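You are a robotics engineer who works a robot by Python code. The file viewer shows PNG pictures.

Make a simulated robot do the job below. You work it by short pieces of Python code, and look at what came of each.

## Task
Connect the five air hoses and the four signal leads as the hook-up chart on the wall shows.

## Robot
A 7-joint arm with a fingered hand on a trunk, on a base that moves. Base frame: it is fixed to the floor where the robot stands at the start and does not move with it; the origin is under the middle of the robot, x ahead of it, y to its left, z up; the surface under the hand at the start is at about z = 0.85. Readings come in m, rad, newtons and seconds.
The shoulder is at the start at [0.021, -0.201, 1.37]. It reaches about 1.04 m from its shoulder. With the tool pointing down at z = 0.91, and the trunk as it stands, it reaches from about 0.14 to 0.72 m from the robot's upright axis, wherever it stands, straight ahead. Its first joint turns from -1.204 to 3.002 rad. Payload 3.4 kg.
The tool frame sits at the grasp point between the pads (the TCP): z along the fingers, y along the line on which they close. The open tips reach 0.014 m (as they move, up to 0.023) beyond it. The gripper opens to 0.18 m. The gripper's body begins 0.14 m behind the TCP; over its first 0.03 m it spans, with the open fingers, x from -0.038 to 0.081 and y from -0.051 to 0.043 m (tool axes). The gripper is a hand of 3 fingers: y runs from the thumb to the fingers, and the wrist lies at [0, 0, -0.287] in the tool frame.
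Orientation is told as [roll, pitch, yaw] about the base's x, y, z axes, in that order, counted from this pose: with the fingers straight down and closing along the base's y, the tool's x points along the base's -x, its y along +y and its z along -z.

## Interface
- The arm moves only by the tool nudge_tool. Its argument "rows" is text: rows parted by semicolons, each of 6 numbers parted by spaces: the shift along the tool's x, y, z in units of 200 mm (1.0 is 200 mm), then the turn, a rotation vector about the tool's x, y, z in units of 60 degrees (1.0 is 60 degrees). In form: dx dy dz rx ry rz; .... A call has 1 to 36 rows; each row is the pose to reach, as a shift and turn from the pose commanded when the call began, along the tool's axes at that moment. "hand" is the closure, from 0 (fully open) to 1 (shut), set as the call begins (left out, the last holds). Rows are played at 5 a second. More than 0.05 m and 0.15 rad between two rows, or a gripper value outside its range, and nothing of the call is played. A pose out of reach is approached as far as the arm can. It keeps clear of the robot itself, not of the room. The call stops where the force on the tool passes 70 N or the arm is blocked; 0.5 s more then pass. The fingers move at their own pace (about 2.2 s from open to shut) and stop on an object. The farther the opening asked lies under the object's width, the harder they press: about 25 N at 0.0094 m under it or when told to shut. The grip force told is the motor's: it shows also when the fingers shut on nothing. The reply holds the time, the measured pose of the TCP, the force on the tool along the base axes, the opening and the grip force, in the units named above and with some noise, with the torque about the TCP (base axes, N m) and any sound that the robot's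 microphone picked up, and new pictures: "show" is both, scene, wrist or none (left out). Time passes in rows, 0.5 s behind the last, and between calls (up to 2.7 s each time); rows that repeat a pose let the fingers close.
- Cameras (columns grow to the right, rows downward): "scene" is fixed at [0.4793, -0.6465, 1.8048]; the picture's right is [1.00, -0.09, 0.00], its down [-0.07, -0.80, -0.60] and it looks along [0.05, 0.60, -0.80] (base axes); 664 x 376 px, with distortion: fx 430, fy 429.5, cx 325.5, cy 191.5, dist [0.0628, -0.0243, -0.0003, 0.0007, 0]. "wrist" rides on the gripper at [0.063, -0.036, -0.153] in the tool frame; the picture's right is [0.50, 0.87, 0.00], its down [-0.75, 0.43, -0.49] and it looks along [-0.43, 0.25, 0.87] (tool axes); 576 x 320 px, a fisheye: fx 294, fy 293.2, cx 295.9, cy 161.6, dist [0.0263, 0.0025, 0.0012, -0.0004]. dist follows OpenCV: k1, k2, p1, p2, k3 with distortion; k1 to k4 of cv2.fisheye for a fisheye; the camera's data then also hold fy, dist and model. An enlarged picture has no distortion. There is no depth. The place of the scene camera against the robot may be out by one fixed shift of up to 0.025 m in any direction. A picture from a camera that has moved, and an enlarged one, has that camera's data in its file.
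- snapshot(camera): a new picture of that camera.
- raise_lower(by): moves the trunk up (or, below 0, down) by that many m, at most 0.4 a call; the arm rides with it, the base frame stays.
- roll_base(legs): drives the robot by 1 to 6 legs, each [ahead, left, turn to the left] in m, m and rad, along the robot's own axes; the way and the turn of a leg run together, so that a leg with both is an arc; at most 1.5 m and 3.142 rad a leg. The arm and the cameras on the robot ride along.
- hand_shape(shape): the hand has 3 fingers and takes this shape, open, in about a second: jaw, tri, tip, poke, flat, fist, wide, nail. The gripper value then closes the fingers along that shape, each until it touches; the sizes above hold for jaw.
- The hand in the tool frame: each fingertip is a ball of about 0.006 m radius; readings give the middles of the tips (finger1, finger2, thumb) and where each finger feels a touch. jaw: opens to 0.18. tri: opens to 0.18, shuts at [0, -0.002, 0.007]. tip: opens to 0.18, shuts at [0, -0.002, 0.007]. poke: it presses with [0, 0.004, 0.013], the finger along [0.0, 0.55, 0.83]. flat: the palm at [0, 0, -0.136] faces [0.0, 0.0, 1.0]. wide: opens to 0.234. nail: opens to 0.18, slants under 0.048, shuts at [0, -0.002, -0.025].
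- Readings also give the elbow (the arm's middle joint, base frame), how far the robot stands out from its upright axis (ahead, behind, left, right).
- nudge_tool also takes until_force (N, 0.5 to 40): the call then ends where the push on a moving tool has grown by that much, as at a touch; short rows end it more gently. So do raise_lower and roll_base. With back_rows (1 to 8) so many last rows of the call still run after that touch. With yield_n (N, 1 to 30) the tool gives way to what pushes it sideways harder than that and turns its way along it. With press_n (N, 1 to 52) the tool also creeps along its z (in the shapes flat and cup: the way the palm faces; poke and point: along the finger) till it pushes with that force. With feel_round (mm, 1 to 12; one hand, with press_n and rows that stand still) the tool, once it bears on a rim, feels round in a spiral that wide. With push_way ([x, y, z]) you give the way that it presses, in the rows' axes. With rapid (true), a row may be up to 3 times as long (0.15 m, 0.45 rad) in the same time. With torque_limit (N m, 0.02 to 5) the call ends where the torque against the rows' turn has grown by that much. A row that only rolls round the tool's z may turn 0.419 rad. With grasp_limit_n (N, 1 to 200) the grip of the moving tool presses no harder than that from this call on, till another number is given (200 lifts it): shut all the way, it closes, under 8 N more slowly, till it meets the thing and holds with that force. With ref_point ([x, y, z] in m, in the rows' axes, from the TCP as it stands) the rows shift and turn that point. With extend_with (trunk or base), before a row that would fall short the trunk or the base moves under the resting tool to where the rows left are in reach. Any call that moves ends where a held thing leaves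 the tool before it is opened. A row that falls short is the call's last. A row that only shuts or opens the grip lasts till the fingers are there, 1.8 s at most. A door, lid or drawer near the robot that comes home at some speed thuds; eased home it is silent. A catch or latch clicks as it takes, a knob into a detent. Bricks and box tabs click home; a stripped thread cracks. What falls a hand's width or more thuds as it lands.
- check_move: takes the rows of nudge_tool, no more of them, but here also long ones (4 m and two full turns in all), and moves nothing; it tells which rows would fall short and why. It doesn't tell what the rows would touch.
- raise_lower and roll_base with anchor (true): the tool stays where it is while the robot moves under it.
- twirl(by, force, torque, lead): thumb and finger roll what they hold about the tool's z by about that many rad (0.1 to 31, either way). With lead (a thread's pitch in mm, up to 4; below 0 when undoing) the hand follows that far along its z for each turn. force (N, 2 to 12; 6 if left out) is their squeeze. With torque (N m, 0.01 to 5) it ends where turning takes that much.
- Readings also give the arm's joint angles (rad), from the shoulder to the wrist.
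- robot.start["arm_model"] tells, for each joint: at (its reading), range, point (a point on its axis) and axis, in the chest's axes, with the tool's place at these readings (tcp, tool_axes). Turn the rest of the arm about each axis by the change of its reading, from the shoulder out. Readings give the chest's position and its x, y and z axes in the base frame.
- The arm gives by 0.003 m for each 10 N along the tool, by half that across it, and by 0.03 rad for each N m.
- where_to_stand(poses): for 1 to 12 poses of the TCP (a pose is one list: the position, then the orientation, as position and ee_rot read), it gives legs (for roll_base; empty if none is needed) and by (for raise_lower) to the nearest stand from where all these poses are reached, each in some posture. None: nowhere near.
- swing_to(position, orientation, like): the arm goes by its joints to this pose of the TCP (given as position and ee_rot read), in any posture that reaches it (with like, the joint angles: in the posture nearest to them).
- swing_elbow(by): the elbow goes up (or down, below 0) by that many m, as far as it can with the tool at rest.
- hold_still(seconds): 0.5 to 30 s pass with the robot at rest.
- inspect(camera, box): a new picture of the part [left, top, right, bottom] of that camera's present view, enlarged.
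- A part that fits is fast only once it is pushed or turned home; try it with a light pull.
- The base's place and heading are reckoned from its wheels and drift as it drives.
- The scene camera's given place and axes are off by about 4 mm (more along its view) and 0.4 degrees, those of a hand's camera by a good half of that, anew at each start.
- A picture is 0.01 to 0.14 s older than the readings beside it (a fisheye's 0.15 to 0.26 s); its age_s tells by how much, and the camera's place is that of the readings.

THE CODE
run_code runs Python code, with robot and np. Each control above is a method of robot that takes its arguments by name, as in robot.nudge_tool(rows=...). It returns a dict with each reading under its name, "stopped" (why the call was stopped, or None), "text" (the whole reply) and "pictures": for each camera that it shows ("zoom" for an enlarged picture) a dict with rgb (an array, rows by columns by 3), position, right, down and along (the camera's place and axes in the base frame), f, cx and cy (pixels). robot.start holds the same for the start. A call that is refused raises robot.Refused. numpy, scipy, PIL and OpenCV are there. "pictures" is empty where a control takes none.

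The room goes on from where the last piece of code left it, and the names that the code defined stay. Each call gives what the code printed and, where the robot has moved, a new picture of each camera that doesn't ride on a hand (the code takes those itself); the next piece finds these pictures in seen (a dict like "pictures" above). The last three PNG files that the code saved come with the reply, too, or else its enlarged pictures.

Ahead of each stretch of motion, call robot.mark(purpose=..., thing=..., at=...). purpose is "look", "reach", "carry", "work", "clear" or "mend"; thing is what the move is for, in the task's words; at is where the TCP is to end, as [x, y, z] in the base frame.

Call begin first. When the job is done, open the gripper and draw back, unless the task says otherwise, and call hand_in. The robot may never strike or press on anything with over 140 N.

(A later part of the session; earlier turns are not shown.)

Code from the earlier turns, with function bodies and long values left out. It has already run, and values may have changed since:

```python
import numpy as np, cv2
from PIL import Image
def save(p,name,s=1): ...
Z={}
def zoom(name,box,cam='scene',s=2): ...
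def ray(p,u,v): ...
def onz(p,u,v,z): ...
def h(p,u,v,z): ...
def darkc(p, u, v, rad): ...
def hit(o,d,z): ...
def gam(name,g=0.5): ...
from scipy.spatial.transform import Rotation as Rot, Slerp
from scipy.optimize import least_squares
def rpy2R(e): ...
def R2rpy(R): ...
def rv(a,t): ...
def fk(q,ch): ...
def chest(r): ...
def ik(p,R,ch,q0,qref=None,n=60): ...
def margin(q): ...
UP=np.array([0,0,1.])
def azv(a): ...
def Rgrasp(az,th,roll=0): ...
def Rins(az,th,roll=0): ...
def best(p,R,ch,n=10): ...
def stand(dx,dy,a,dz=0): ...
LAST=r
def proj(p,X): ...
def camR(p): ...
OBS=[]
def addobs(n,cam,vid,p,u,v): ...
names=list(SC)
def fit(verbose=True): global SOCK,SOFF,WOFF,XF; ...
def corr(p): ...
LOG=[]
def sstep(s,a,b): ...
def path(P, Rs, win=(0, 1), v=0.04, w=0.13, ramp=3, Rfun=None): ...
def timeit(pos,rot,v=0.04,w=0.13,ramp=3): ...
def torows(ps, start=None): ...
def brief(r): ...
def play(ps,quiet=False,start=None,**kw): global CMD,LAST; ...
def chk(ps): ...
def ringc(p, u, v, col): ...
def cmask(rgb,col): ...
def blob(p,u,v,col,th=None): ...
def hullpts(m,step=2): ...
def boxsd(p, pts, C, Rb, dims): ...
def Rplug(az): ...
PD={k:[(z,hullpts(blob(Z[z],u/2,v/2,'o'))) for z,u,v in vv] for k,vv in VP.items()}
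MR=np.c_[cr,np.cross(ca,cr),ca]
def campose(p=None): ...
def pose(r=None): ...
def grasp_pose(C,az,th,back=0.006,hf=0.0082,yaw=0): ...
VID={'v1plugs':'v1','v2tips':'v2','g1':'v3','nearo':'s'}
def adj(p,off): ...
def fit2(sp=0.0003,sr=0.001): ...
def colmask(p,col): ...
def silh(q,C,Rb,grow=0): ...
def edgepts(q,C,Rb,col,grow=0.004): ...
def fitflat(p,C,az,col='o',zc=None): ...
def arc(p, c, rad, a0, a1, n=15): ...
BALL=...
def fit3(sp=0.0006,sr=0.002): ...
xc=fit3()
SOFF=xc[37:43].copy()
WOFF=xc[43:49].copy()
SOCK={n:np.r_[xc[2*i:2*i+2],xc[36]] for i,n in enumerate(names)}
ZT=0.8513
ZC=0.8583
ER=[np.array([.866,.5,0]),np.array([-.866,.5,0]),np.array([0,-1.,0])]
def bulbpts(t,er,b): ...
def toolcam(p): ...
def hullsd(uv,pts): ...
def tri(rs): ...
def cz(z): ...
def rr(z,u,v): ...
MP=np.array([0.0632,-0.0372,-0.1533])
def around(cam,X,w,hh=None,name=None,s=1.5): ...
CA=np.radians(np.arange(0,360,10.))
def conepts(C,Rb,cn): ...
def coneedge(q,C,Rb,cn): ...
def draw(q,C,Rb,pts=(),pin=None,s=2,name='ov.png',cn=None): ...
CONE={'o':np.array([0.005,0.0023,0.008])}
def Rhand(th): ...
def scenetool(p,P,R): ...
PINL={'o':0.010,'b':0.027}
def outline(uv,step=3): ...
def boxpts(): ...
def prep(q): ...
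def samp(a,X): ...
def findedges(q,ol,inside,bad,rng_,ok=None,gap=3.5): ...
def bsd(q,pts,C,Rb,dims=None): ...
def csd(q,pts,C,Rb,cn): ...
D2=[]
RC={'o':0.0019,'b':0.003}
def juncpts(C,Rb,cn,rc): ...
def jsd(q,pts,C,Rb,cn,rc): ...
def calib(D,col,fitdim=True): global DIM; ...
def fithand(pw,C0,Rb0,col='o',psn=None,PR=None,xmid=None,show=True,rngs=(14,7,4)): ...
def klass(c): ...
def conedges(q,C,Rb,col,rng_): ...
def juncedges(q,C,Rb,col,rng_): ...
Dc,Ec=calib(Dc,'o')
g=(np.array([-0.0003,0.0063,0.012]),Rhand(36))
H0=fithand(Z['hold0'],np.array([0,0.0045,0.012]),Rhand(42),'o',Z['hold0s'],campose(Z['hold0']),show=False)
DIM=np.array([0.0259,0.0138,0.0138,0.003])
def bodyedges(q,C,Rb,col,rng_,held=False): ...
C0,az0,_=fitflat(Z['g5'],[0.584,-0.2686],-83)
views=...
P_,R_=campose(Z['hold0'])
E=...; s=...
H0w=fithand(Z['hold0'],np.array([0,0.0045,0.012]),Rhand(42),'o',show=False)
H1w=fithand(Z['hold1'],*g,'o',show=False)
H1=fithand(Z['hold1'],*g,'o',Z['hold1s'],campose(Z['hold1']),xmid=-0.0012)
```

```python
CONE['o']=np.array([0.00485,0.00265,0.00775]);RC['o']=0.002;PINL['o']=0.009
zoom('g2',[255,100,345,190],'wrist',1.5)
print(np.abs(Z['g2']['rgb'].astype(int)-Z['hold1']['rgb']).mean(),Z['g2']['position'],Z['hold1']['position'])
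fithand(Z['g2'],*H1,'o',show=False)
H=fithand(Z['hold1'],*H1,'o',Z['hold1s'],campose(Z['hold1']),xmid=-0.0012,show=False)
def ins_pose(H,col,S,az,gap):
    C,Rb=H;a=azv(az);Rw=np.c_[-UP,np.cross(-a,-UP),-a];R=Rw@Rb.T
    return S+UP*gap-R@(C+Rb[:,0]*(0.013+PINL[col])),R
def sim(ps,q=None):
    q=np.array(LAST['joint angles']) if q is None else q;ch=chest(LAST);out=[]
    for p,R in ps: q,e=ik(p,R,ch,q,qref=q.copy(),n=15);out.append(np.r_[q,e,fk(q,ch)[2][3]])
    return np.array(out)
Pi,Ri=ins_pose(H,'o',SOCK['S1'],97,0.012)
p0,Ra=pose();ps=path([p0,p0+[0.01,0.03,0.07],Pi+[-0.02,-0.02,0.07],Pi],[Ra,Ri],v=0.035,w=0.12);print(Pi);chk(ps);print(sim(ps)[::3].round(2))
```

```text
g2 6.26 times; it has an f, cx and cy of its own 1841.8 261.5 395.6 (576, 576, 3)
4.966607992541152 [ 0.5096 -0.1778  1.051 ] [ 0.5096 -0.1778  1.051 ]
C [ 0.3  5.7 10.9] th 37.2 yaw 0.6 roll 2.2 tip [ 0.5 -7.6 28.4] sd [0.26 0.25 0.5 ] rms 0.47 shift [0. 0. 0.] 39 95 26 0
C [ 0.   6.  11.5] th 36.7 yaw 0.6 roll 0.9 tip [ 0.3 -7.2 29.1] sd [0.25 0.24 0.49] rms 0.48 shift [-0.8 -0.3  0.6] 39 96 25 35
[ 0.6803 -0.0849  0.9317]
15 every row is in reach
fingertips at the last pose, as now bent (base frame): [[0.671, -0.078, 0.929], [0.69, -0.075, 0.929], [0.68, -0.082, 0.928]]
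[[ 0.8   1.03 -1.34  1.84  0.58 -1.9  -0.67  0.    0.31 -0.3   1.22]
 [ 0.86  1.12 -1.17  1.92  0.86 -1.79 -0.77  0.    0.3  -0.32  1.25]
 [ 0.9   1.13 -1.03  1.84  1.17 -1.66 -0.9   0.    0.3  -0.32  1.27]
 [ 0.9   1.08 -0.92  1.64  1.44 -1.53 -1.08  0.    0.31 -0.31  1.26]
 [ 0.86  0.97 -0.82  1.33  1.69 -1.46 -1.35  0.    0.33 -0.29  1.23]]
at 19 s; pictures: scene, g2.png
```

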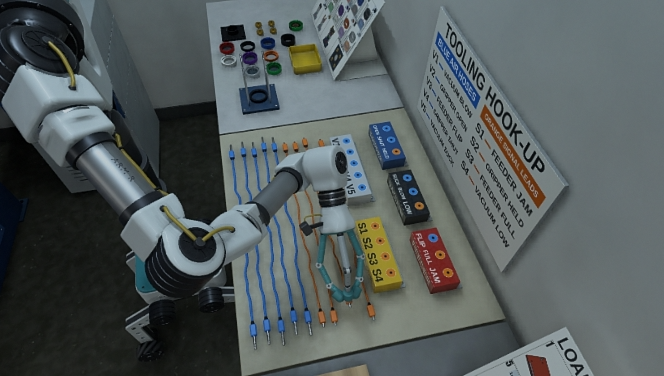

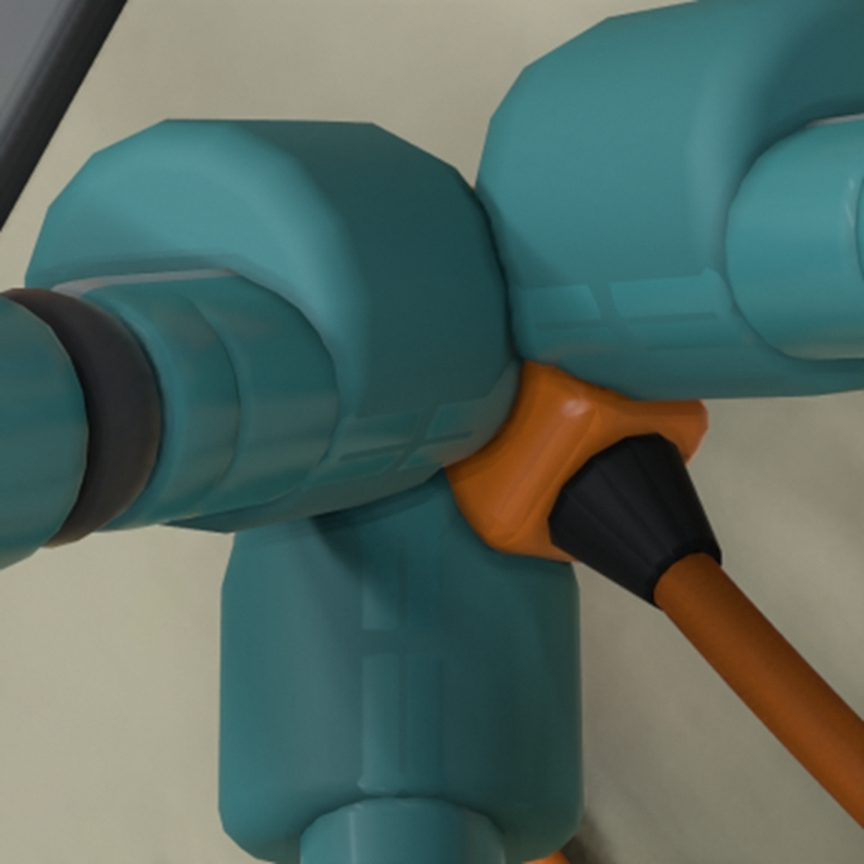

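```python
ps=path([p0,p0+[0.01,0.03,0.07],Pi+[-0.02,-0.02,0.07],Pi],[Ra,Ri],v=0.035,w=0.12,ramp=4)
robot.mark(purpose='carry',thing='signal lead plug to S1',at=(Pi-UP*0.021).round(4).tolist())
r=play(ps,grasp_limit_n=16,show='wrist');save(r['pictures']['wrist'],'w.png',2)
zoom('g2',[255,100,345,190],'wrist',1.5);around('scene',pose()[0],110,name='h2',s=2);
```

```text
time: 22.8 | position: [0.681, -0.0843, 0.9312] | ee_rot: [0.639, -0.015, 0.139] | force: [0.1, -0.6, -0.7] | torque: [-0.02, 0.01, 0.0] | width: 0.0058 | gripper_force: 15.8 | fingertips: [[0.0087, 0.0057, 0.0073], [-0.0108, 0.0056, 0.007], [-0.0003, 0.0002, 0.0048]] | touch: [[0.0055, 0.0045, 0.0073], [-0.0075, 0.0059, 0.0071], [-0.0002, 0.0028, 0.0076]] | joint angles: [0.846, 0.932, -0.803, 1.229, 1.765, -1.454, -1.447] | joints allow a turn about the tool's z of: [4.538, -1.396]
  n 16 err [-1.0746  1.8149 -0.8847] [ 0.0117 -0.2165  0.0567] stopped None
g2 6.26 times; it has an f, cx and cy of its own 1841.8 261.5 395.6 (576, 576, 3)
at 23 s; pictures: scene, w.png, g2.png, h2.png
```

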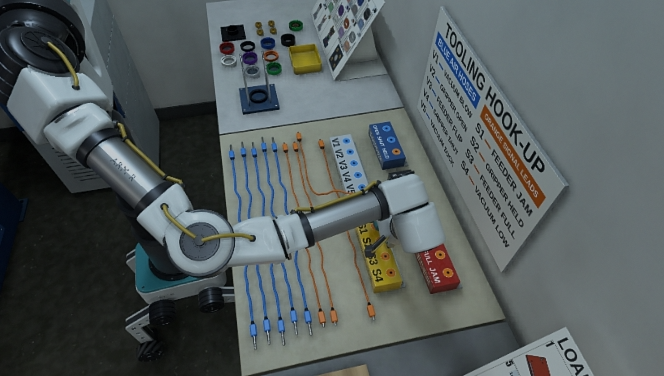

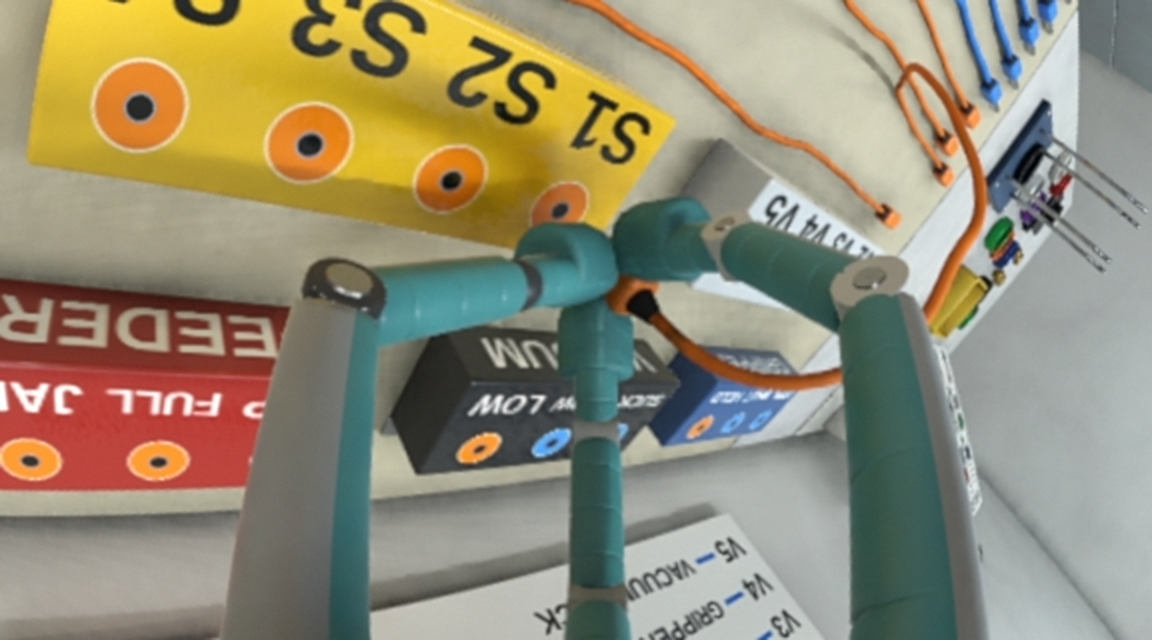

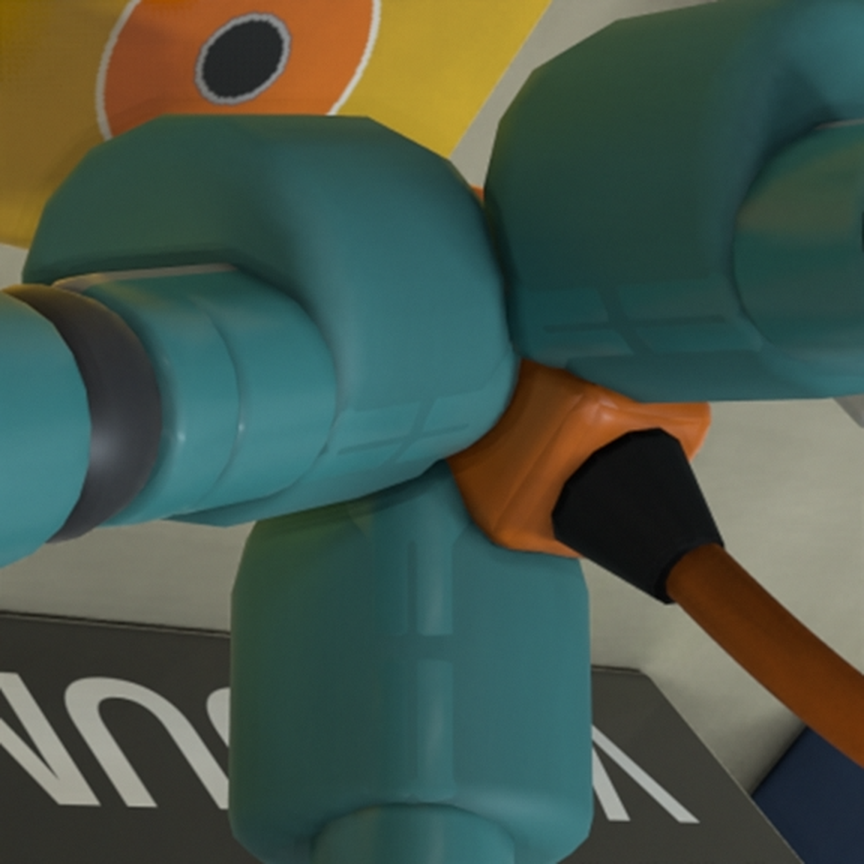

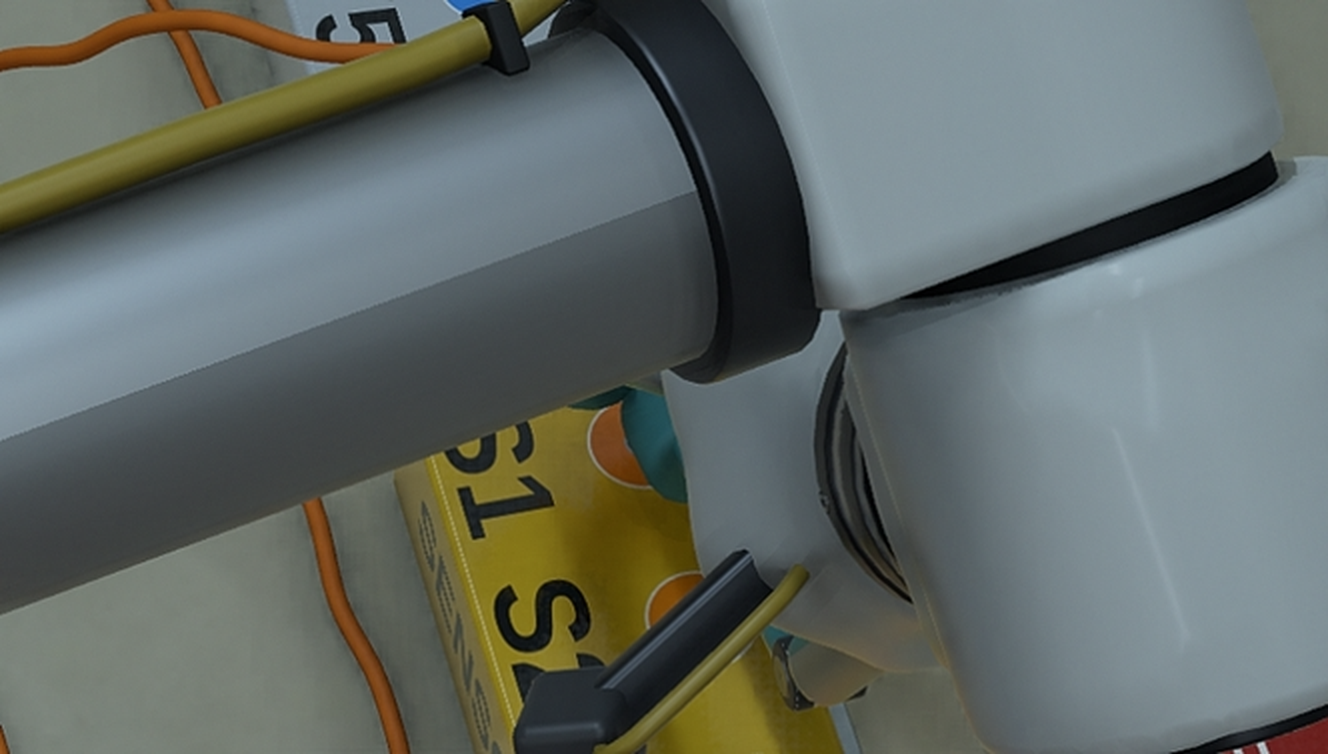

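```python
def rect(q,S,half=0.016,n=160):
    g=np.linspace(-half,half,n+1);X,Y=np.meshgrid(g,g);uv=proj(q,np.c_[X.ravel()+S[0],Y.ravel()+S[1],np.full(X.size,S[2])]).astype(np.float32)
    return cv2.remap(q['rgb'],uv[:,0].reshape(n+1,n+1),uv[:,1].reshape(n+1,n+1),cv2.INTER_CUBIC)
RR=0.0121
def ringfit(q,S,rng0=0.004):
    prep(q);c=S[:2].copy();A=np.radians(np.arange(0,360,5.));U=np.c_[np.cos(A),np.sin(A)]
    for rg in (rng0,0.0015,0.0008):
        rs=RR+np.arange(-rg-0.001,rg+0.001,0.00005);pts=[]
        for u in U:
            X=c+rs[:,None]*u;uv=proj(q,np.c_[X,np.full(len(X),S[2])])
            if uv.min()<2 or uv[:,0].max()>q['rgb'].shape[1]-3 or uv[:,1].max()>q['rgb'].shape[0]-3: continue
            col=samp(q['_f'],uv);w=col.min(1);m=20;sc=w[m:-m]-np.maximum(w[:-2*m],w[2*m:]);sc2=w[m:-m]-0.5*(w[:-2*m]+w[2*m:]);sc2[sc<3]=-99;k=sc2.argmax()
            if sc2[k]>10 and klass(col[k]) in 'ob': pts.append(X[k+m])
        if len(pts)<18: return None
        pts=np.array(pts);s=least_squares(lambda x:np.r_[(np.linalg.norm(pts-x[:2],axis=1)-x[2])/0.0001,(x[2]-RR)/0.00005],np.r_[c,RR],x_scale=0.001,loss='cauchy');c=s.x[:2]
    good=np.abs(s.fun[:-1])<2.5
    return (c,s.x[2],int(good.sum())) if good.sum()>=22 else None
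def seesockets(which=None,show=True,cam='wrist'):
    raw=robot.snapshot(camera=cam)['pictures'][cam];qr=corr(raw);out={};tiles=[];H_,W_=raw['rgb'].shape[:2]
    for n in which or names:
        S=SOCK[n];dist=np.linalg.norm(S-qr['position'])
        if cam=='wrist' and ((S-qr['position'])@qr['along']<0.45*dist or dist>0.42): continue
        u,v=proj(qr,S)[0]
        if not(8<u<W_-8 and 8<v<H_-8): continue
        w=max(50,raw['f']*0.05/dist);box=[int(max(0,u-w/2)),int(max(0,v-w/2)),int(min(W_,u+w/2)),int(min(H_,v+w/2))]
        p=robot.inspect(camera=cam,box=box)['pictures']['zoom'];q=corr(p);f=ringfit(q,S);t=rect(q,S)
        if f:
            out[n]=(p,proj(q,np.r_[f[0],S[2]])[0],f);cv2.circle(t,tuple(np.round(80+(f[0]-S[:2])*5000).astype(int)),2,(255,0,0),-1)
        cv2.putText(t,n,(2,12),0,0.45,(255,255,255));tiles.append(t)
    if show and tiles:
        tiles+=[tiles[0]*0]*(-len(tiles)%6);Image.fromarray(np.vstack([np.hstack(tiles[i:i+6]) for i in range(0,len(tiles),6)])).save('socks.png')
    return out
ss=seesockets()
for n,(p,uv,f) in ss.items(): print(n,((f[0]-SOCK[n][:2])*1000).round(2),round(f[1]*1000,2),f[2])
H2w=fithand(Z['g2'],*H,'o',show=False);H2=fithand(Z['g2'],*H,'o',xmid=-0.0008)
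print('tips in plug frame',((np.array(LAST['fingertips'])-H2[0])@H2[1]*1000).round(1))
```

```text
BLOW [-2.54  0.05] 11.3 72
LOW [-2.84 -0.02] 11.3 72
S1 [-1.96 -0.61] 11.3 50
S2 [-2.06 -0.37] 11.3 72
S3 [-2.18  0.11] 11.3 72
S4 [-2.36  0.59] 11.3 72
FULL [-3.8   0.52] 11.3 72
JAM [-4.15  1.09] 11.3 72
C [ 0.8  5.4 10.3] th 38.0 yaw 0.2 roll 2.6 tip [ 0.8 -8.2 27.6] sd [0.26 0.25 0.51] rms 0.46 shift [0. 0. 0.] 38 98 24 0
C [ 0.6  5.5 10.5] th 37.9 yaw 0.1 roll 2.3 tip [ 0.7 -8.1 27.9] sd [0.26 0.25 0.51] rms 0.52 shift [0. 0. 0.] 38 97 24 0
tips in plug frame [[-2.7 -8.   2.1]
 [-2.9 11.5  1.6]
 [-1.3  1.2  7.6]]
at 23 s; pictures: socks.png, ov.png
```

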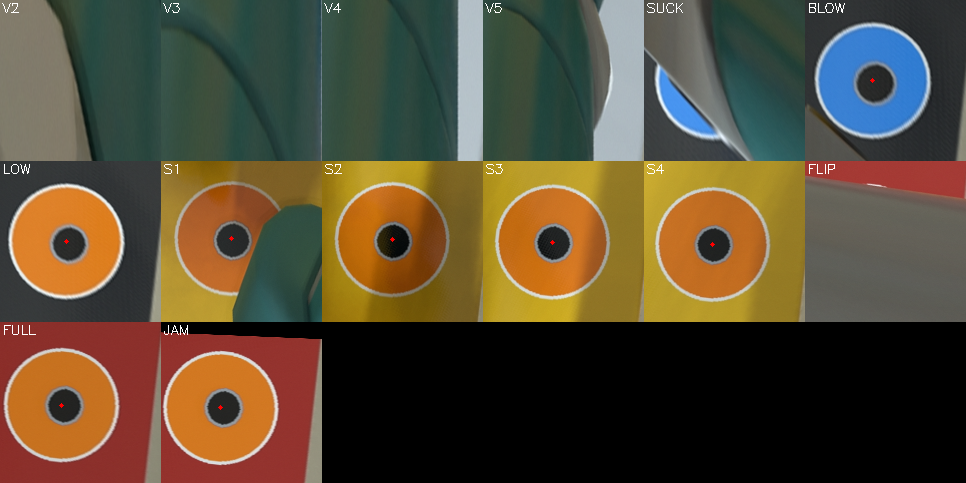

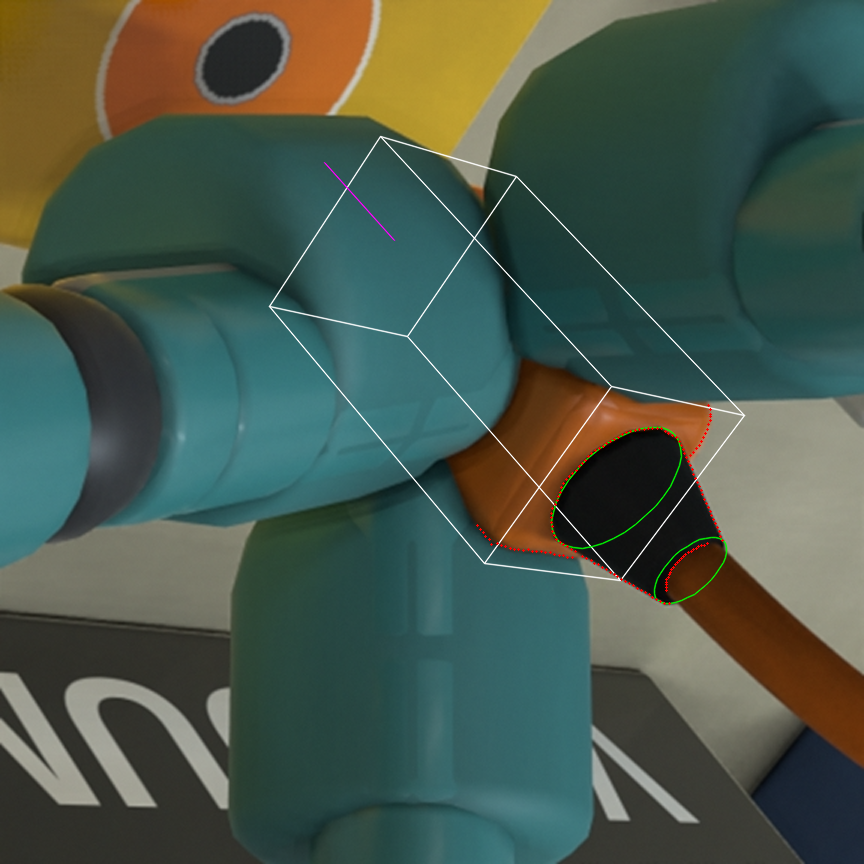

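```python
RR=0.0113
def addview(ss,vid):
    for n,(p,uv,f) in ss.items():
        if f[2]>=40: addobs(n,'wrist',vid,p,*uv)
addview(ss,'v6')
PD['O3']=PD['O3'][:4]
def fitall(sp=0.0007,sr=0.002,quiet=False):
    global SOCK,SOFF,WOFF,XP,ZC,ZT,VO
    vids=sorted({o[2] for o in OBS if o[1]=='wrist'}|{'v3','v5'});nv=len(vids);k0=49+6*nv
    grp={}
    for n,cam,vid,P,R,d in OBS: grp.setdefault(vid,[P,R,[],[]]);grp[vid][2].append(names.index(n));grp[vid][3].append(d)
    def res(x):
        S=np.c_[x[:36].reshape(18,2),np.full(18,x[36])];so,wo=x[37:43],x[43:49];vo={v:x[49+6*i:55+6*i] for i,v in enumerate(vids)};y=x[k0:k0+17];rb=x[k0+17];tn=x[k0+18:].reshape(-1,3)
        out=[]
        for vid,(P,R,ii,dd) in grp.items():
            if vid=='s': P2=P+so[:3];R2=R@Rot.from_rotvec(so[3:]).as_matrix();s=1e-4
            else: P2=P+R@(wo[:3]+vo[vid][:3]);R2=R@Rot.from_rotvec(wo[3:]+vo[vid][3:]).as_matrix();s=4e-4
            e=(S[ii]-P2)@R2;e/=np.linalg.norm(e,axis=1)[:,None];out+=list(((e-np.array(dd))[:,:2]/s).ravel())
        out+=list(so[:3]/0.015)+list(so[3:]/0.005)+list(wo[:3]/[0.0025,0.0025,0.005])+list(wo[3:]/0.004)
        for v in vids: out+=list(vo[v][:3]/sp)+list(vo[v][3:]/sr)
        for i,k in enumerate(PD):
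            for z,pp in PD[k]: out+=list(boxsd(adj(Z[z],so if VID[z]=='s' else wo+vo[VID[z]]),pp[::6],np.r_[y[5+3*i:7+3*i],y[4]],Rplug(y[7+3*i]*1000),y[:4])/2.0)
        for j,(z,v,t,pts) in enumerate(BALL):
            t=t+tn[min(j,5)];p=Z[z];D=np.c_[(pts-[p['cx'],p['cy']])/p['f'],np.ones(len(pts))];D/=np.linalg.norm(D,axis=1)[:,None]
            if v=='s5':
                P,R=campose(adj(Z['g5'],vo['v5']));q=adj(p,so);c=camR(q).T@(P+R@t-q['position'])
            else: c=Rot.from_rotvec(wo[3:]).as_matrix().T@(MR.T@(t-MP)-wo[:3])
            out+=list((np.linalg.norm(np.cross(D,c),axis=1)-rb)/0.00015)
        out+=list(tn.ravel()/0.0006)+[(rb-0.006)/0.0004]
        return np.array(out)
    x0=np.r_[np.concatenate([SOCK[n][:2] for n in names]),SOCK['V1'][2],SOFF,WOFF,np.zeros(6*nv),xc[73:]]
    s=least_squares(res,x0,x_scale=0.001,loss='soft_l1',max_nfev=15);x=s.x;sd=np.sqrt(np.diag(np.linalg.inv(s.jac.T@s.jac)))
    SOFF=x[37:43].copy();WOFF=x[43:49].copy();SOCK={n:np.r_[x[2*i:2*i+2],x[36]] for i,n in enumerate(names)};VO={v:x[49+6*i:55+6*i] for i,v in enumerate(vids)}
    print('cost',round(s.cost,1),'zs',x[36].round(4),sd[36].round(4),'zc',x[k0+4].round(4),'S1',SOCK['S1'],'pitch',np.linalg.norm(SOCK['S1']-SOCK['S4'])/3);print('scene',SOFF,'wrist',WOFF,sd[43:49])
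    if not quiet: print({v:(VO[v]*1000).round(1) for v in vids})
    return x,k0
x,k0=fitall()
def pnp(ss):
    # tool pose in the socket map's frame, from this wrist view
    if not ss: return pose()
    p0=next(iter(ss.values()))[0]
    def res(x):
        out=[x[:3]/0.0008,x[3:]/0.002]
        for n,(p,uv,f) in ss.items(): out.append((proj(adj(p,WOFF+x),SOCK[n])[0]-uv)/p['f']/(4e-4 if f[2]>=40 else 1e-3))
        return np.concatenate(out)
    s=least_squares(res,np.zeros(6),x_scale=0.001,loss='soft_l1');P,R=campose(adj(p0,s.x));print('pnp',(s.x*1000).round(1),'rms %.2f'%np.std(s.fun[6:]),list(ss),'dP',((P-pose()[0])*1000).round(1));return P,R
PR=pnp(ss)
def held(pw,H0,col,psn=None,show=True,extra=None):
    C,Rb=fithand(pw,*H0,col,show=show);cam=MP+MR@WOFF[:3];rear=C-Rb[:,0]*0.015;d=rear-cam;d/=np.linalg.norm(d)
    T=np.array(LAST['fingertips']);f=LAST['gripper_force'];est=[(0.0024,0.0016)]
    est.append((-((C-(T[0]+T[1])/2)@Rb[:,1])/(d@Rb[:,1]),0.0005/abs(d@Rb[:,1])))
    est.append((((T[2]-C)@Rb[:,2]-(0.0112-0.000055*f))/(d@Rb[:,2]),0.0008/abs(d@Rb[:,2])))
    if extra is not None: est.append(((extra[0]-C)@d,extra[1]))
    e=np.array(est);w=1/e[:,1]**2;dl=(w*e[:,0]).sum()/w.sum();C=C+dl*d
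    print('depth votes',(e[:,0]*1000).round(1),'->',round(dl*1000,1),'C',(C*1000).round(1),'tips',((T-C)@Rb*1000).round(1).tolist());return C,Rb
H2=held(Z['g2'],H2w,'o',show=False)
def tipw(H,col,PR): return PR[0]+PR[1]@(H[0]+H[1][:,0]*(0.013+PINL[col])),PR[1]@H[1][:,0]
t,d=tipw(H2,'o',PR);print('tip-S1',(t-SOCK['S1'])*1000,'dir',d)
```

```text
cost 93.3 zs 0.8921 0.0008 zc 0.8582 S1 [ 0.6788 -0.0733  0.8921] pitch 0.04390704905091122
scene [ 0.0175  0.0089  0.012  -0.0023  0.0054  0.0056] wrist [-0.0008  0.0009  0.002   0.0012 -0.002  -0.0028] [0.0005 0.0004 0.0008 0.0018 0.0019 0.0022]
{'v1': array([-0.4, -0.8, -0.1,  0.2,  0. ,  0.3]), 'v2': array([ 0.8,  0.3,  0.8,  0.1,  0.5, -0.1]), 'v3': array([-0.5, -0.9, -0.4,  0.2, -0.2, -0.1]), 'v5': array([ 0.1,  0.4, -0.1, -0.2, -0. , -0. ]), 'v6': array([-0.5,  1.6, -0.4,  0.5, -1.4, -0.3])}
pnp [ 0.   1.9 -0.2  1.9 -4.4 -0.3] rms 0.45 ['BLOW', 'LOW', 'S1', 'S2', 'S3', 'S4', 'FULL', 'JAM'] dP [ 1.5 -0.4  0.8]
C [0.6 5.6 9.8] th 38.0 yaw 0.2 roll 2.5 tip [ 0.7 -7.9 27.2] sd [0.26 0.25 0.51] rms 0.46 shift [0. 0. 0.] 38 98 24 0
depth votes [2.4 5.2 3.7] -> 3.8 C [-0.8  6.8 13.2] tips [[-4.0, -9.3, 4.9], [-4.2, 10.2, 4.3], [-2.6, -0.0, 10.4]]
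tip-S1 [ 1.3024  2.5426 10.9533] dir [ 0.0139 -0.026  -0.9996]
at 23 s; pictures: none, as the robot has not moved
```

```python
def aim(H,col,PR,S):
    # pose with the pin upright and its tip on the socket's mouth
    t,d=tipw(H,col,PR);ax=np.cross(d,-UP);R=Rot.from_rotvec(ax).as_matrix()@PR[1]
    return S-R@(H[0]+H[1][:,0]*(0.013+PINL[col])),R,t[2]-S[2]
Pa,Ra,gap=aim(H2,'o',PR,SOCK['S1'])
zs=[gap-0.002,gap-0.005,0.003,0.001,-0.001,-0.003,-0.005,-0.007,-0.009,-0.0105,-0.012]
ps=[(Pa+UP*z,Ra) for z in zs]
robot.mark(purpose='work',thing='signal lead plug into S1',at=(Pa-UP*0.009).round(4).tolist())
r=play(ps,start=PR,until_force=6,show='wrist');save(r['pictures']['wrist'],'w.png',2)
zoom('g2',[255,100,345,190],'wrist',1.5)
ss=seesockets(show=False);PR=pnp(ss);H3=held(Z['g2'],H2w,'o',show=False);t,d=tipw(H3,'o',PR);print('tip-S1',(t-SOCK['S1'])*1000,'dir',d)
```

```text
time: 25.4 | position: [0.68, -0.0884, 0.9153] | ee_rot: [0.665, -0.001, 0.137] | force: [0.6, 0.2, 1.7] | torque: [0.02, 0.0, 0.02] | width: 0.0058 | gripper_force: 15.8 | fingertips: [[0.0087, 0.005, 0.0059], [-0.0108, 0.0056, 0.007], [-0.0003, 0.0002, 0.0048]] | touch: [[0.0058, 0.0049, 0.0062], [-0.0078, 0.0062, 0.0067], [0.0, 0.003, 0.0069]] | joint angles: [0.843, 0.899, -0.794, 1.145, 1.773, -1.47, -1.504] | joints allow a turn about the tool's z of: [4.538, -1.396] | stopped in row 11: the force on the tool changed by as much as was asked; the commanded pose now lies on the row's line, as far along as the tool got
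  n 11 err [ 0.6911 -0.4012  7.4092] [0.1515 0.1298 0.0187] stopped stopped in row 11: the force on the tool changed by as much as was asked; the commanded pose now lies on the row's line, as far along as the tool got
g2 6.26 times; it has an f, cx and cy of its own 1841.8 261.5 395.6 (576, 576, 3)
pnp [-0.1 -0.6 -0.  -0.2  0.7 -0.3] rms 0.45 ['V5', 'SUCK', 'BLOW', 'LOW', 'S2', 'S3', 'S4', 'FULL', 'JAM'] dP [-0.4 -0.1 -0.3]
C [ 0.1  6.6 10.8] th 36.3 yaw -1.1 roll 0.5 tip [-0.3 -6.4 28.6] sd [0.27 0.24 0.49] rms 0.40 shift [0. 0. 0.] 37 97 26 0
depth votes [2.4 3.8 2.1] -> 2.6 C [-0.8  7.4 13.1] tips [[-4.6, -9.3, 6.3], [-3.6, 10.2, 5.0], [-2.4, -0.3, 10.7]]
tip-S1 [ 0.5441  0.7523 -4.359 ] dir [ 0.0171  0.0357 -0.9992]
at 25 s; pictures: scene, w.png, g2.png
```

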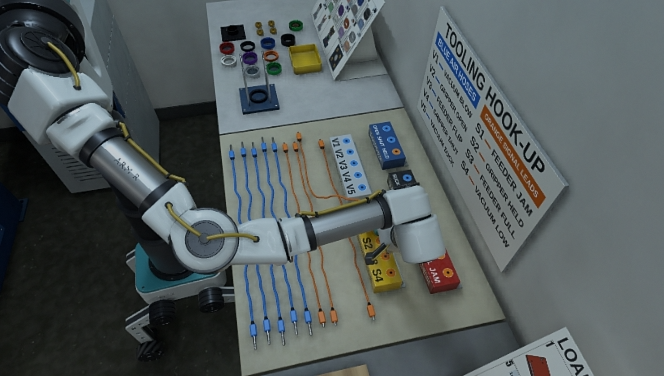

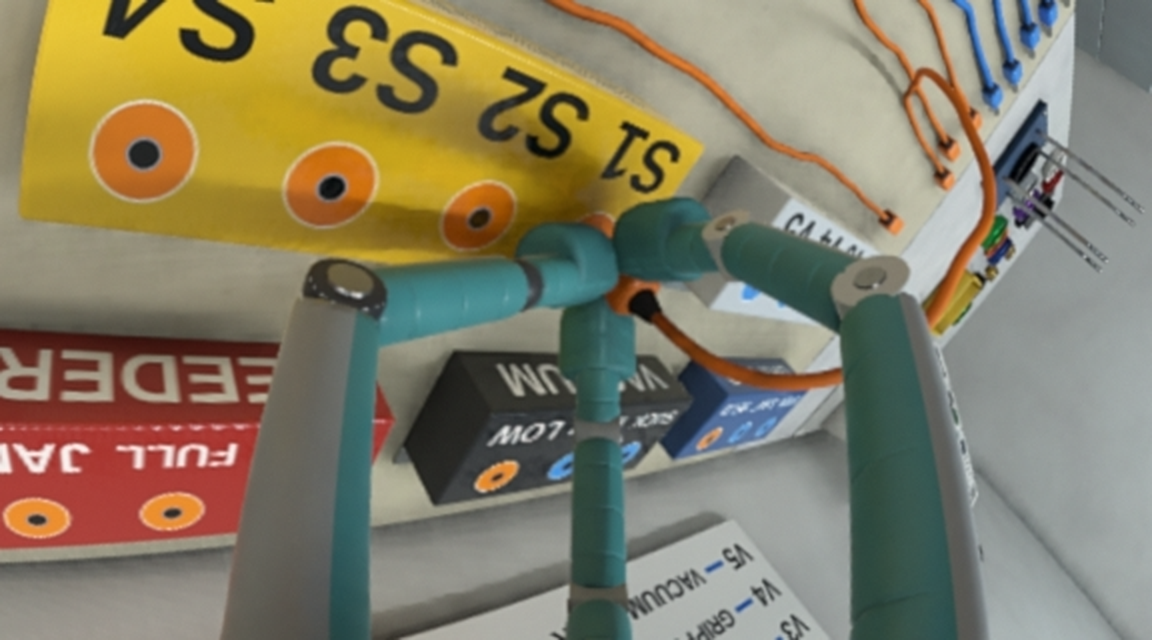

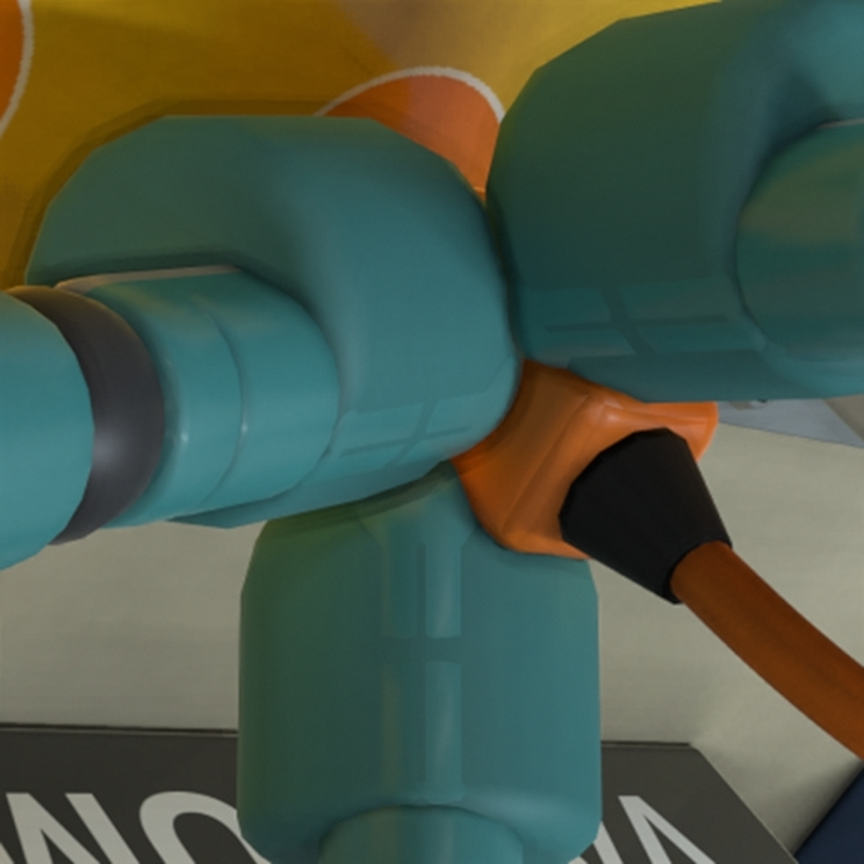

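```python
ps=[(PR[0]-UP*z,PR[1]) for z in np.arange(1,11)*0.0015]
r=play(ps,start=PR,until_force=16,show='wrist');print(r['text'].split('\n')[-3:])
zoom('g2',[255,100,345,190],'wrist',1.5)
ss=seesockets(show=False);PR=pnp(ss);H3=held(Z['g2'],H2w,'o',show=False);t,d=tipw(H3,'o',PR);print('tip-S1',(t-SOCK['S1'])*1000,'dir',d)
```

```text
time: 27.8 | position: [0.6812, -0.0889, 0.9062] | ee_rot: [0.671, -0.007, 0.138] | force: [-0.3, -2.4, 14.4] | torque: [0.17, 0.06, -0.01] | width: 0.0069 | gripper_force: 16.4 | fingertips: [[0.0089, 0.0067, 0.0058], [-0.0106, 0.0078, 0.0057], [0.0004, 0.0025, 0.0041]] | touch: [[0.0063, 0.007, 0.0058], [-0.0086, 0.0085, 0.0069], [-0.0001, 0.0047, 0.007]] | joint angles: [0.84, 0.881, -0.791, 1.105, 1.768, -1.466, -1.532] | joints allow a turn about the tool's z of: [4.538, -1.396] | heard: snap
  n 10 err [-0.0645 -1.6475  6.8242] [ 0.2435 -0.2363 -0.0171] stopped None
['chest position: [0.0339, 0.1679, 1.3676]', 'chest axes: [[0.985, 0.1723, -0.0035], [-0.1723, 0.985, 0.005], [0.0043, -0.0044, 1.0]]', 'heard: snap']
g2 6.26 times; it has an f, cx and cy of its own 1841.8 261.5 395.6 (576, 576, 3)
pnp [ 0.5  1.   0.3 -0.4 -0.2  0.9] rms 0.53 ['V5', 'SUCK', 'BLOW', 'LOW', 'S2', 'S3', 'S4', 'FULL', 'JAM'] dP [0.6 0.7 0.8]
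C [0.4 8.7 9.4] th 36.0 yaw 0.2 roll 0.2 tip [ 0.5 -4.2 27.2] sd [0.25 0.26 0.48] rms 0.50 shift [0. 0. 0.] 39 97 26 0
depth votes [2.4 3.6 2.7] -> 2.9 C [-0.6  9.7 12. ] tips [[-3.2, -9.5, 6.1], [-4.0, 10.0, 5.2], [-2.2, -1.0, 10.4]]
tip-S1 [ 0.2988  1.0161 -9.431 ] dir [-0.0035  0.0429 -0.9991]
at 28 s; pictures: scene, g2.png
```

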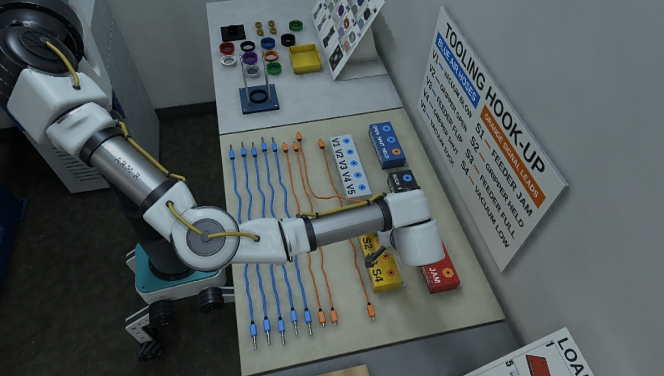

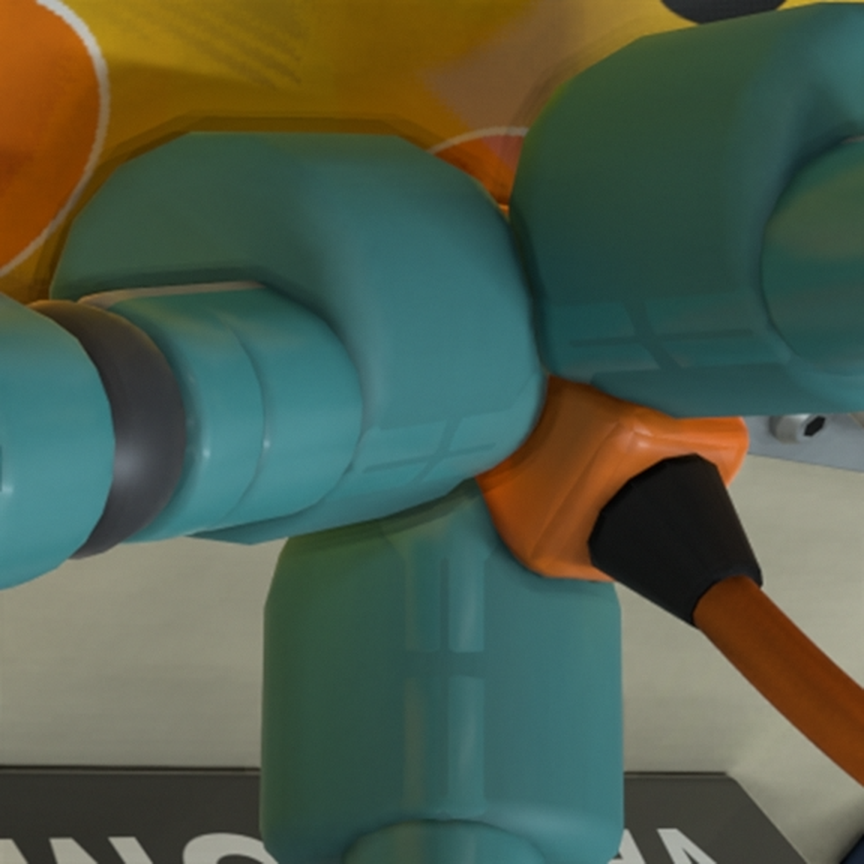

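```python
ps=[(PR[0]+UP*z+np.array([0,0.001,0]),PR[1]) for z in (0.004,0.008,0.011,0.0125,0.0125)]
robot.mark(purpose='work',thing='light pull on the plug in S1',at=(PR[0]+UP*0.005).round(4).tolist())
r=play(ps,start=PR,show='wrist')
zoom('g2',[255,100,345,190],'wrist',1)
ss=seesockets(show=False);PR=pnp(ss);H3=held(Z['g2'],H2w,'o',show=False);t,d=tipw(H3,'o',PR);print('tip-S1',(t-SOCK['S1'])*1000,'dir',d)
def unraw(p,u,v):
    a,b=(u-p['cx'])/p['f'],(v-p['cy'])/p['fy'];td=np.hypot(a,b);t=td
    for i in range(8): t=td/(1+p['dist'][0]*t**2+p['dist'][1]*t**4)
    return np.array([a/td*np.sin(t),b/td*np.sin(t),np.cos(t)])
pw=LOG[0]['pictures']['wrist'];q=toolcam(pw);tn_=np.array([0.5,-0.866,0])
for (u,v),off in (((753,211),0.007),((898,268),0.0085)):
    d=camR(q)@unraw(pw,u/2,v/2);X=q['position']+d*(off-q['position']@tn_)/(d@tn_);print('r',X@ER[0],'z',X[2])
for z,pts in dict(b1=[(177,236),(430,196),(657,82),(903,43),(831,526),(1094,483)],b2=[(218,402),(501,350),(710,100),(976,54),(921,638),(1207,585)],b3=[(152,59),(382,17),(342,673),(590,625),(684,163),(913,118),(888,678),(1132,626)]).items():
    print(z,[h(corr(Z[z]),u,v,0.8918)[:2].round(4).tolist() for u,v in pts])
```

```text
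time: 28.9 | position: [0.6797, -0.0883, 0.91] | ee_rot: [0.663, 0.001, 0.138] | force: [0.7, 0.3, -3.8] | torque: [-0.05, -0.03, 0.0] | width: 0.0067 | gripper_force: 15.8 | fingertips: [[0.0083, 0.005, 0.0055], [-0.0112, 0.0062, 0.0062], [0.0, 0.0001, 0.0043]] | touch: [[0.0062, 0.005, 0.0063], [-0.0084, 0.0054, 0.0058], [0.0002, 0.0035, 0.0078]] | joint angles: [0.836, 0.894, -0.791, 1.145, 1.765, -1.466, -1.503] | joints allow a turn about the tool's z of: [4.538, -1.396]
  n 5 err [-0.479   1.7957 -8.9713] [-0.4964  0.3509  0.1686] stopped None
g2 6.26 times; it has an f, cx and cy of its own 1841.8 261.5 395.6 (576, 576, 3)
pnp [-1.4 -1.5 -0.2 -2.7  0.1  0.6] rms 0.59 ['V5', 'SUCK', 'BLOW', 'LOW', 'S2', 'S3', 'S4', 'FULL', 'JAM'] dP [-0.  -1.2 -1.4]
C [0.9 6.1 9.3] th 39.5 yaw -0.6 roll 2.5 tip [ 0.6 -7.9 26.2] sd [0.26 0.25 0.54] rms 0.46 shift [0. 0. 0.] 35 96 25 0
depth votes [2.4 7.8 3.2] -> 4.0 C [-0.6  7.3 12.8] tips [[-4.3, -8.5, 6.8], [-4.3, 10.9, 4.6], [-2.0, -0.1, 11.0]]
tip-S1 [ 0.2721 -0.1484 -9.4531] dir [ 0.0143 -0.0219 -0.9997]
r 0.045944613934379624 z -0.022262056386939955
r 0.05967494053960874 z -0.0726548908137084
b1 [[0.5964, 0.2439], [0.6596, 0.2513], [0.7214, 0.2849], [0.7852, 0.2926], [0.7387, 0.1365], [0.8026, 0.1437]]
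b2 [[0.6219, 0.0193], [0.6857, 0.0273], [0.7445, 0.0927], [0.8079, 0.1002], [0.7619, -0.0561], [0.8254, -0.0487]]
b3 [[0.6306, -0.0542], [0.6949, -0.0468], [0.6522, -0.235], [0.7151, -0.2284], [0.7668, -0.1004], [0.8309, -0.0925], [0.7847, -0.2492], [0.8479, -0.2416]]
at 29 s; pictures: scene, g2.png
```

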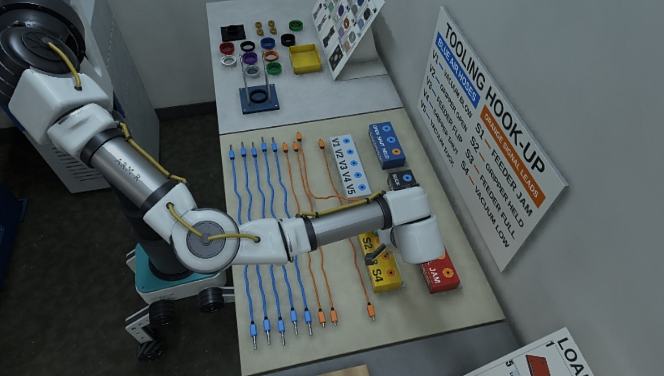

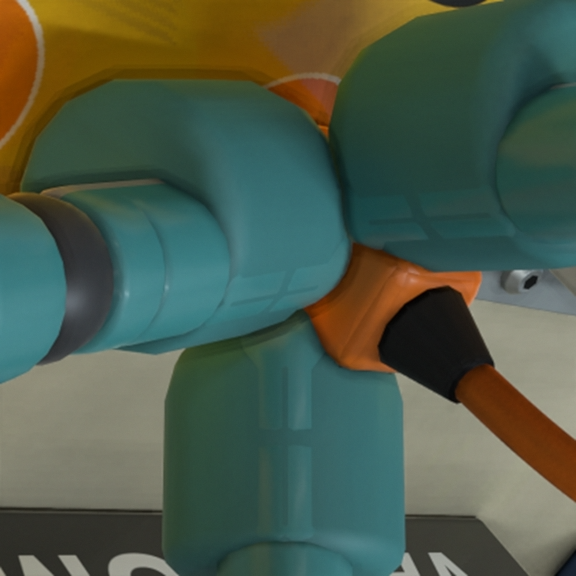

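```python
ZS=SOCK['S1'][2];ZT=0.8512;ZC=0.8582
BL={'V':[[0.5964,0.2439],[0.6596,0.2513],[0.6857,0.0273],[0.6219,0.0193]],'G':[[0.7214,0.2849],[0.7852,0.2926],[0.8026,0.1437],[0.7387,0.1365]],'Vac':[[0.7445,0.0927],[0.8079,0.1002],[0.8254,-0.0487],[0.7619,-0.0561]],'S':[[0.6306,-0.0542],[0.6949,-0.0468],[0.7151,-0.2284],[0.6522,-0.235]],'F':[[0.7668,-0.1004],[0.8309,-0.0925],[0.8479,-0.2416],[0.7847,-0.2492]]}
RT=Rplug(6.7);BOX={}
for k,v in BL.items():
    v=np.c_[np.array(v),np.zeros(4)]@RT;lo,hi=v.min(0)-0.0005,v.max(0)+0.0005;lo[2],hi[2]=ZT,ZS;BOX[k]=(RT@((lo+hi)/2),RT,(hi-lo)/2)
DONE={'S1':'o'}
def handpts(rt=0.019):
    out=[];rad=[];k=rt-0.0195
    ch=np.array([[rt,0.007,0.0065],[0.046+0.7*k,-0.022,0.009],[0.060+0.35*k,-0.073,0.0095],[0.036,-0.14,0.011]])
    for e in ER:
        for a,b in zip(ch[:-1],ch[1:]):
            for f in np.linspace(0,1,9): c=a+(b-a)*f;out.append(e*c[0]+UP*c[1]);rad.append(c[2])
    out+=[[0,0,-0.17],[0,0,-0.22],[0,0,-0.29],[0.066,-0.038,-0.158]];rad+=[0.05,0.05,0.07,0.02]
    return np.array(out),np.array(rad)
def boxd(X,b):
    d=np.abs((X-b[0])@b[1])-b[2];return np.linalg.norm(np.maximum(d,0),axis=1)+np.minimum(d.max(1),0)
def clear(P,R,rt=0.019,extra={},skip=()):
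    X,rad=handpts(rt);X=P+X@R.T;B=dict(BOX);B.update(extra)
    for n in DONE:
        if n not in skip: B['plug '+n]=(SOCK[n]+UP*0.018,np.eye(3),np.array([0.009,0.009,0.018]))
    d={k:(boxd(X,b)-rad).min() for k,b in B.items()};d['wall']=((0.885-X@RT[:,0])-rad).min();k=min(d,key=d.get);return round(d[k]*1000,1),k
print('wall/table edge',h(corr(Z['chart']),345,290,ZT)@RT[:,0],h(corr(Z['chart']),570,745,ZT)@RT[:,0])
PINCH=np.array([0,0.0095,0.007])
def grasp_pose(C,az,th=42,back=0.0095,hf=0.0070,yaw=0):
    # the open fingertips' middles stand hf over the table, back behind the plug's middle
    R=Rgrasp(az+yaw,th);X=np.r_[C[:2],ZT+hf]-back*azv(az);return X-R@PINCH,R
C4,az4,e=fitflat(around('scene',[0.6376,-0.2787,ZC],60),[0.6376,-0.2787],-83.5);print(C4,az4,e)
for th in (42,47):
  for yaw in (0,15,20,25,30,35,40):
    G,RG=grasp_pose(C4,az4,th,yaw=yaw);print(th,yaw,clear(G,RG),clear(G-azv(az4+yaw)*0.008,RG))
```

```text
wall/table edge 0.8919507650374143 0.8984905045426094
[ 0.6377 -0.2784] -83.33241898918591 0.8490040166104278
42 0 (np.float64(-22.8), 'S') (np.float64(-26.3), 'S')
42 15 (np.float64(-21.2), 'S') (np.float64(-19.2), 'S')
42 20 (np.float64(-17.1), 'S') (np.float64(-14.4), 'S')
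42 25 (np.float64(-13.4), 'S') (np.float64(-10.0), 'S')
42 30 (np.float64(-9.4), 'S') (np.float64(-5.4), 'S')
42 35 (np.float64(-5.3), 'S') (np.float64(-0.7), 'S')
42 40 (np.float64(-1.1), 'S') (np.float64(4.0), 'S')
47 0 (np.float64(-18.8), 'S') (np.float64(-22.8), 'S')
47 15 (np.float64(-21.4), 'S') (np.float64(-19.4), 'S')
47 20 (np.float64(-17.4), 'S') (np.float64(-14.7), 'S')
47 25 (np.float64(-13.8), 'S') (np.float64(-10.4), 'S')
47 30 (np.float64(-9.9), 'S') (np.float64(-5.9), 'S')
47 35 (np.float64(-5.8), 'S') (np.float64(-1.3), 'S')
47 40 (np.float64(-1.7), 'S') (np.float64(3.4), 'S')
at 29 s; pictures: 213_zoom.png
```

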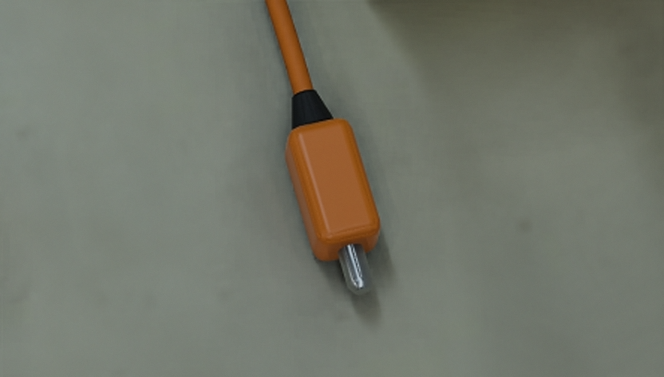

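```python
def release(name,out=0.045,hand=0.89,show='wrist',unload=0.002):
    P,R=pose();back=-R[:,2]
    pts=[P-UP*unload,P-UP*unload*0.3,P+UP*0.005,P+UP*0.014+back*0.004,P+UP*0.022+back*out*0.45,P+UP*0.026+back*out*0.85,P+UP*0.027+back*out]
    robot.mark(purpose='clear',thing='plug in '+name,at=pts[-1].round(4).tolist())
    return play([(p,R) for p in pts],start=(P,R),hand=hand,show=show)
lat4=np.cross(UP,azv(az4));F2=np.array([-0.0157,0.0095,0.007])
def sweep_pose(shift,yaw):
    R=Rgrasp(az4+yaw,42);X=np.r_[C4,ZT+0.0075]-azv(az4)*0.0065+lat4*(0.0155-shift);return X-R@F2,R
for sh,yw in [(0,35),(0,40),(0,45),(0.01,35),(0.02,28),(0.03,18),(0.04,8),(0.04,4),(0.044,0),(0.047,0)]: print(sh,yw,clear(*sweep_pose(sh,yw)))
r=release('S1');save(r['pictures']['wrist'],'w.png',2);around('wrist',SOCK['S1']+UP*0.012,90,name='g2');
```

```text
0 35 (np.float64(-7.9), 'S')
0 40 (np.float64(-4.6), 'S')
0 45 (np.float64(-1.5), 'S')
0.01 35 (np.float64(2.1), 'S')
0.02 28 (np.float64(7.4), 'S')
0.03 18 (np.float64(10.9), 'S')
0.04 8 (np.float64(8.7), 'S')
0.04 4 (np.float64(3.6), 'S')
0.044 0 (np.float64(2.5), 'S')
0.047 0 (np.float64(5.3), 'S')
time: 30.8 | position: [0.6845, -0.1147, 0.9736] | ee_rot: [0.666, -0.002, 0.138] | force: [0.2, 0.7, 0.7] | torque: [-0.01, -0.03, 0.02] | width: 0.0199 | gripper_force: 0.1 | fingertips: [[0.014, 0.0083, 0.0073], [-0.0145, 0.0083, 0.0069], [0.0004, -0.016, 0.0066]] | joint angles: [0.899, 0.951, -0.749, 1.168, 1.791, -1.573, -1.47] | joints allow a turn about the tool's z of: [4.538, -1.396]
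  n 7 err [-0.0655 -1.1297  1.2379] [ 0.116  -0.0292 -0.0848] stopped None
at 31 s; pictures: scene, w.png, g2.png
```

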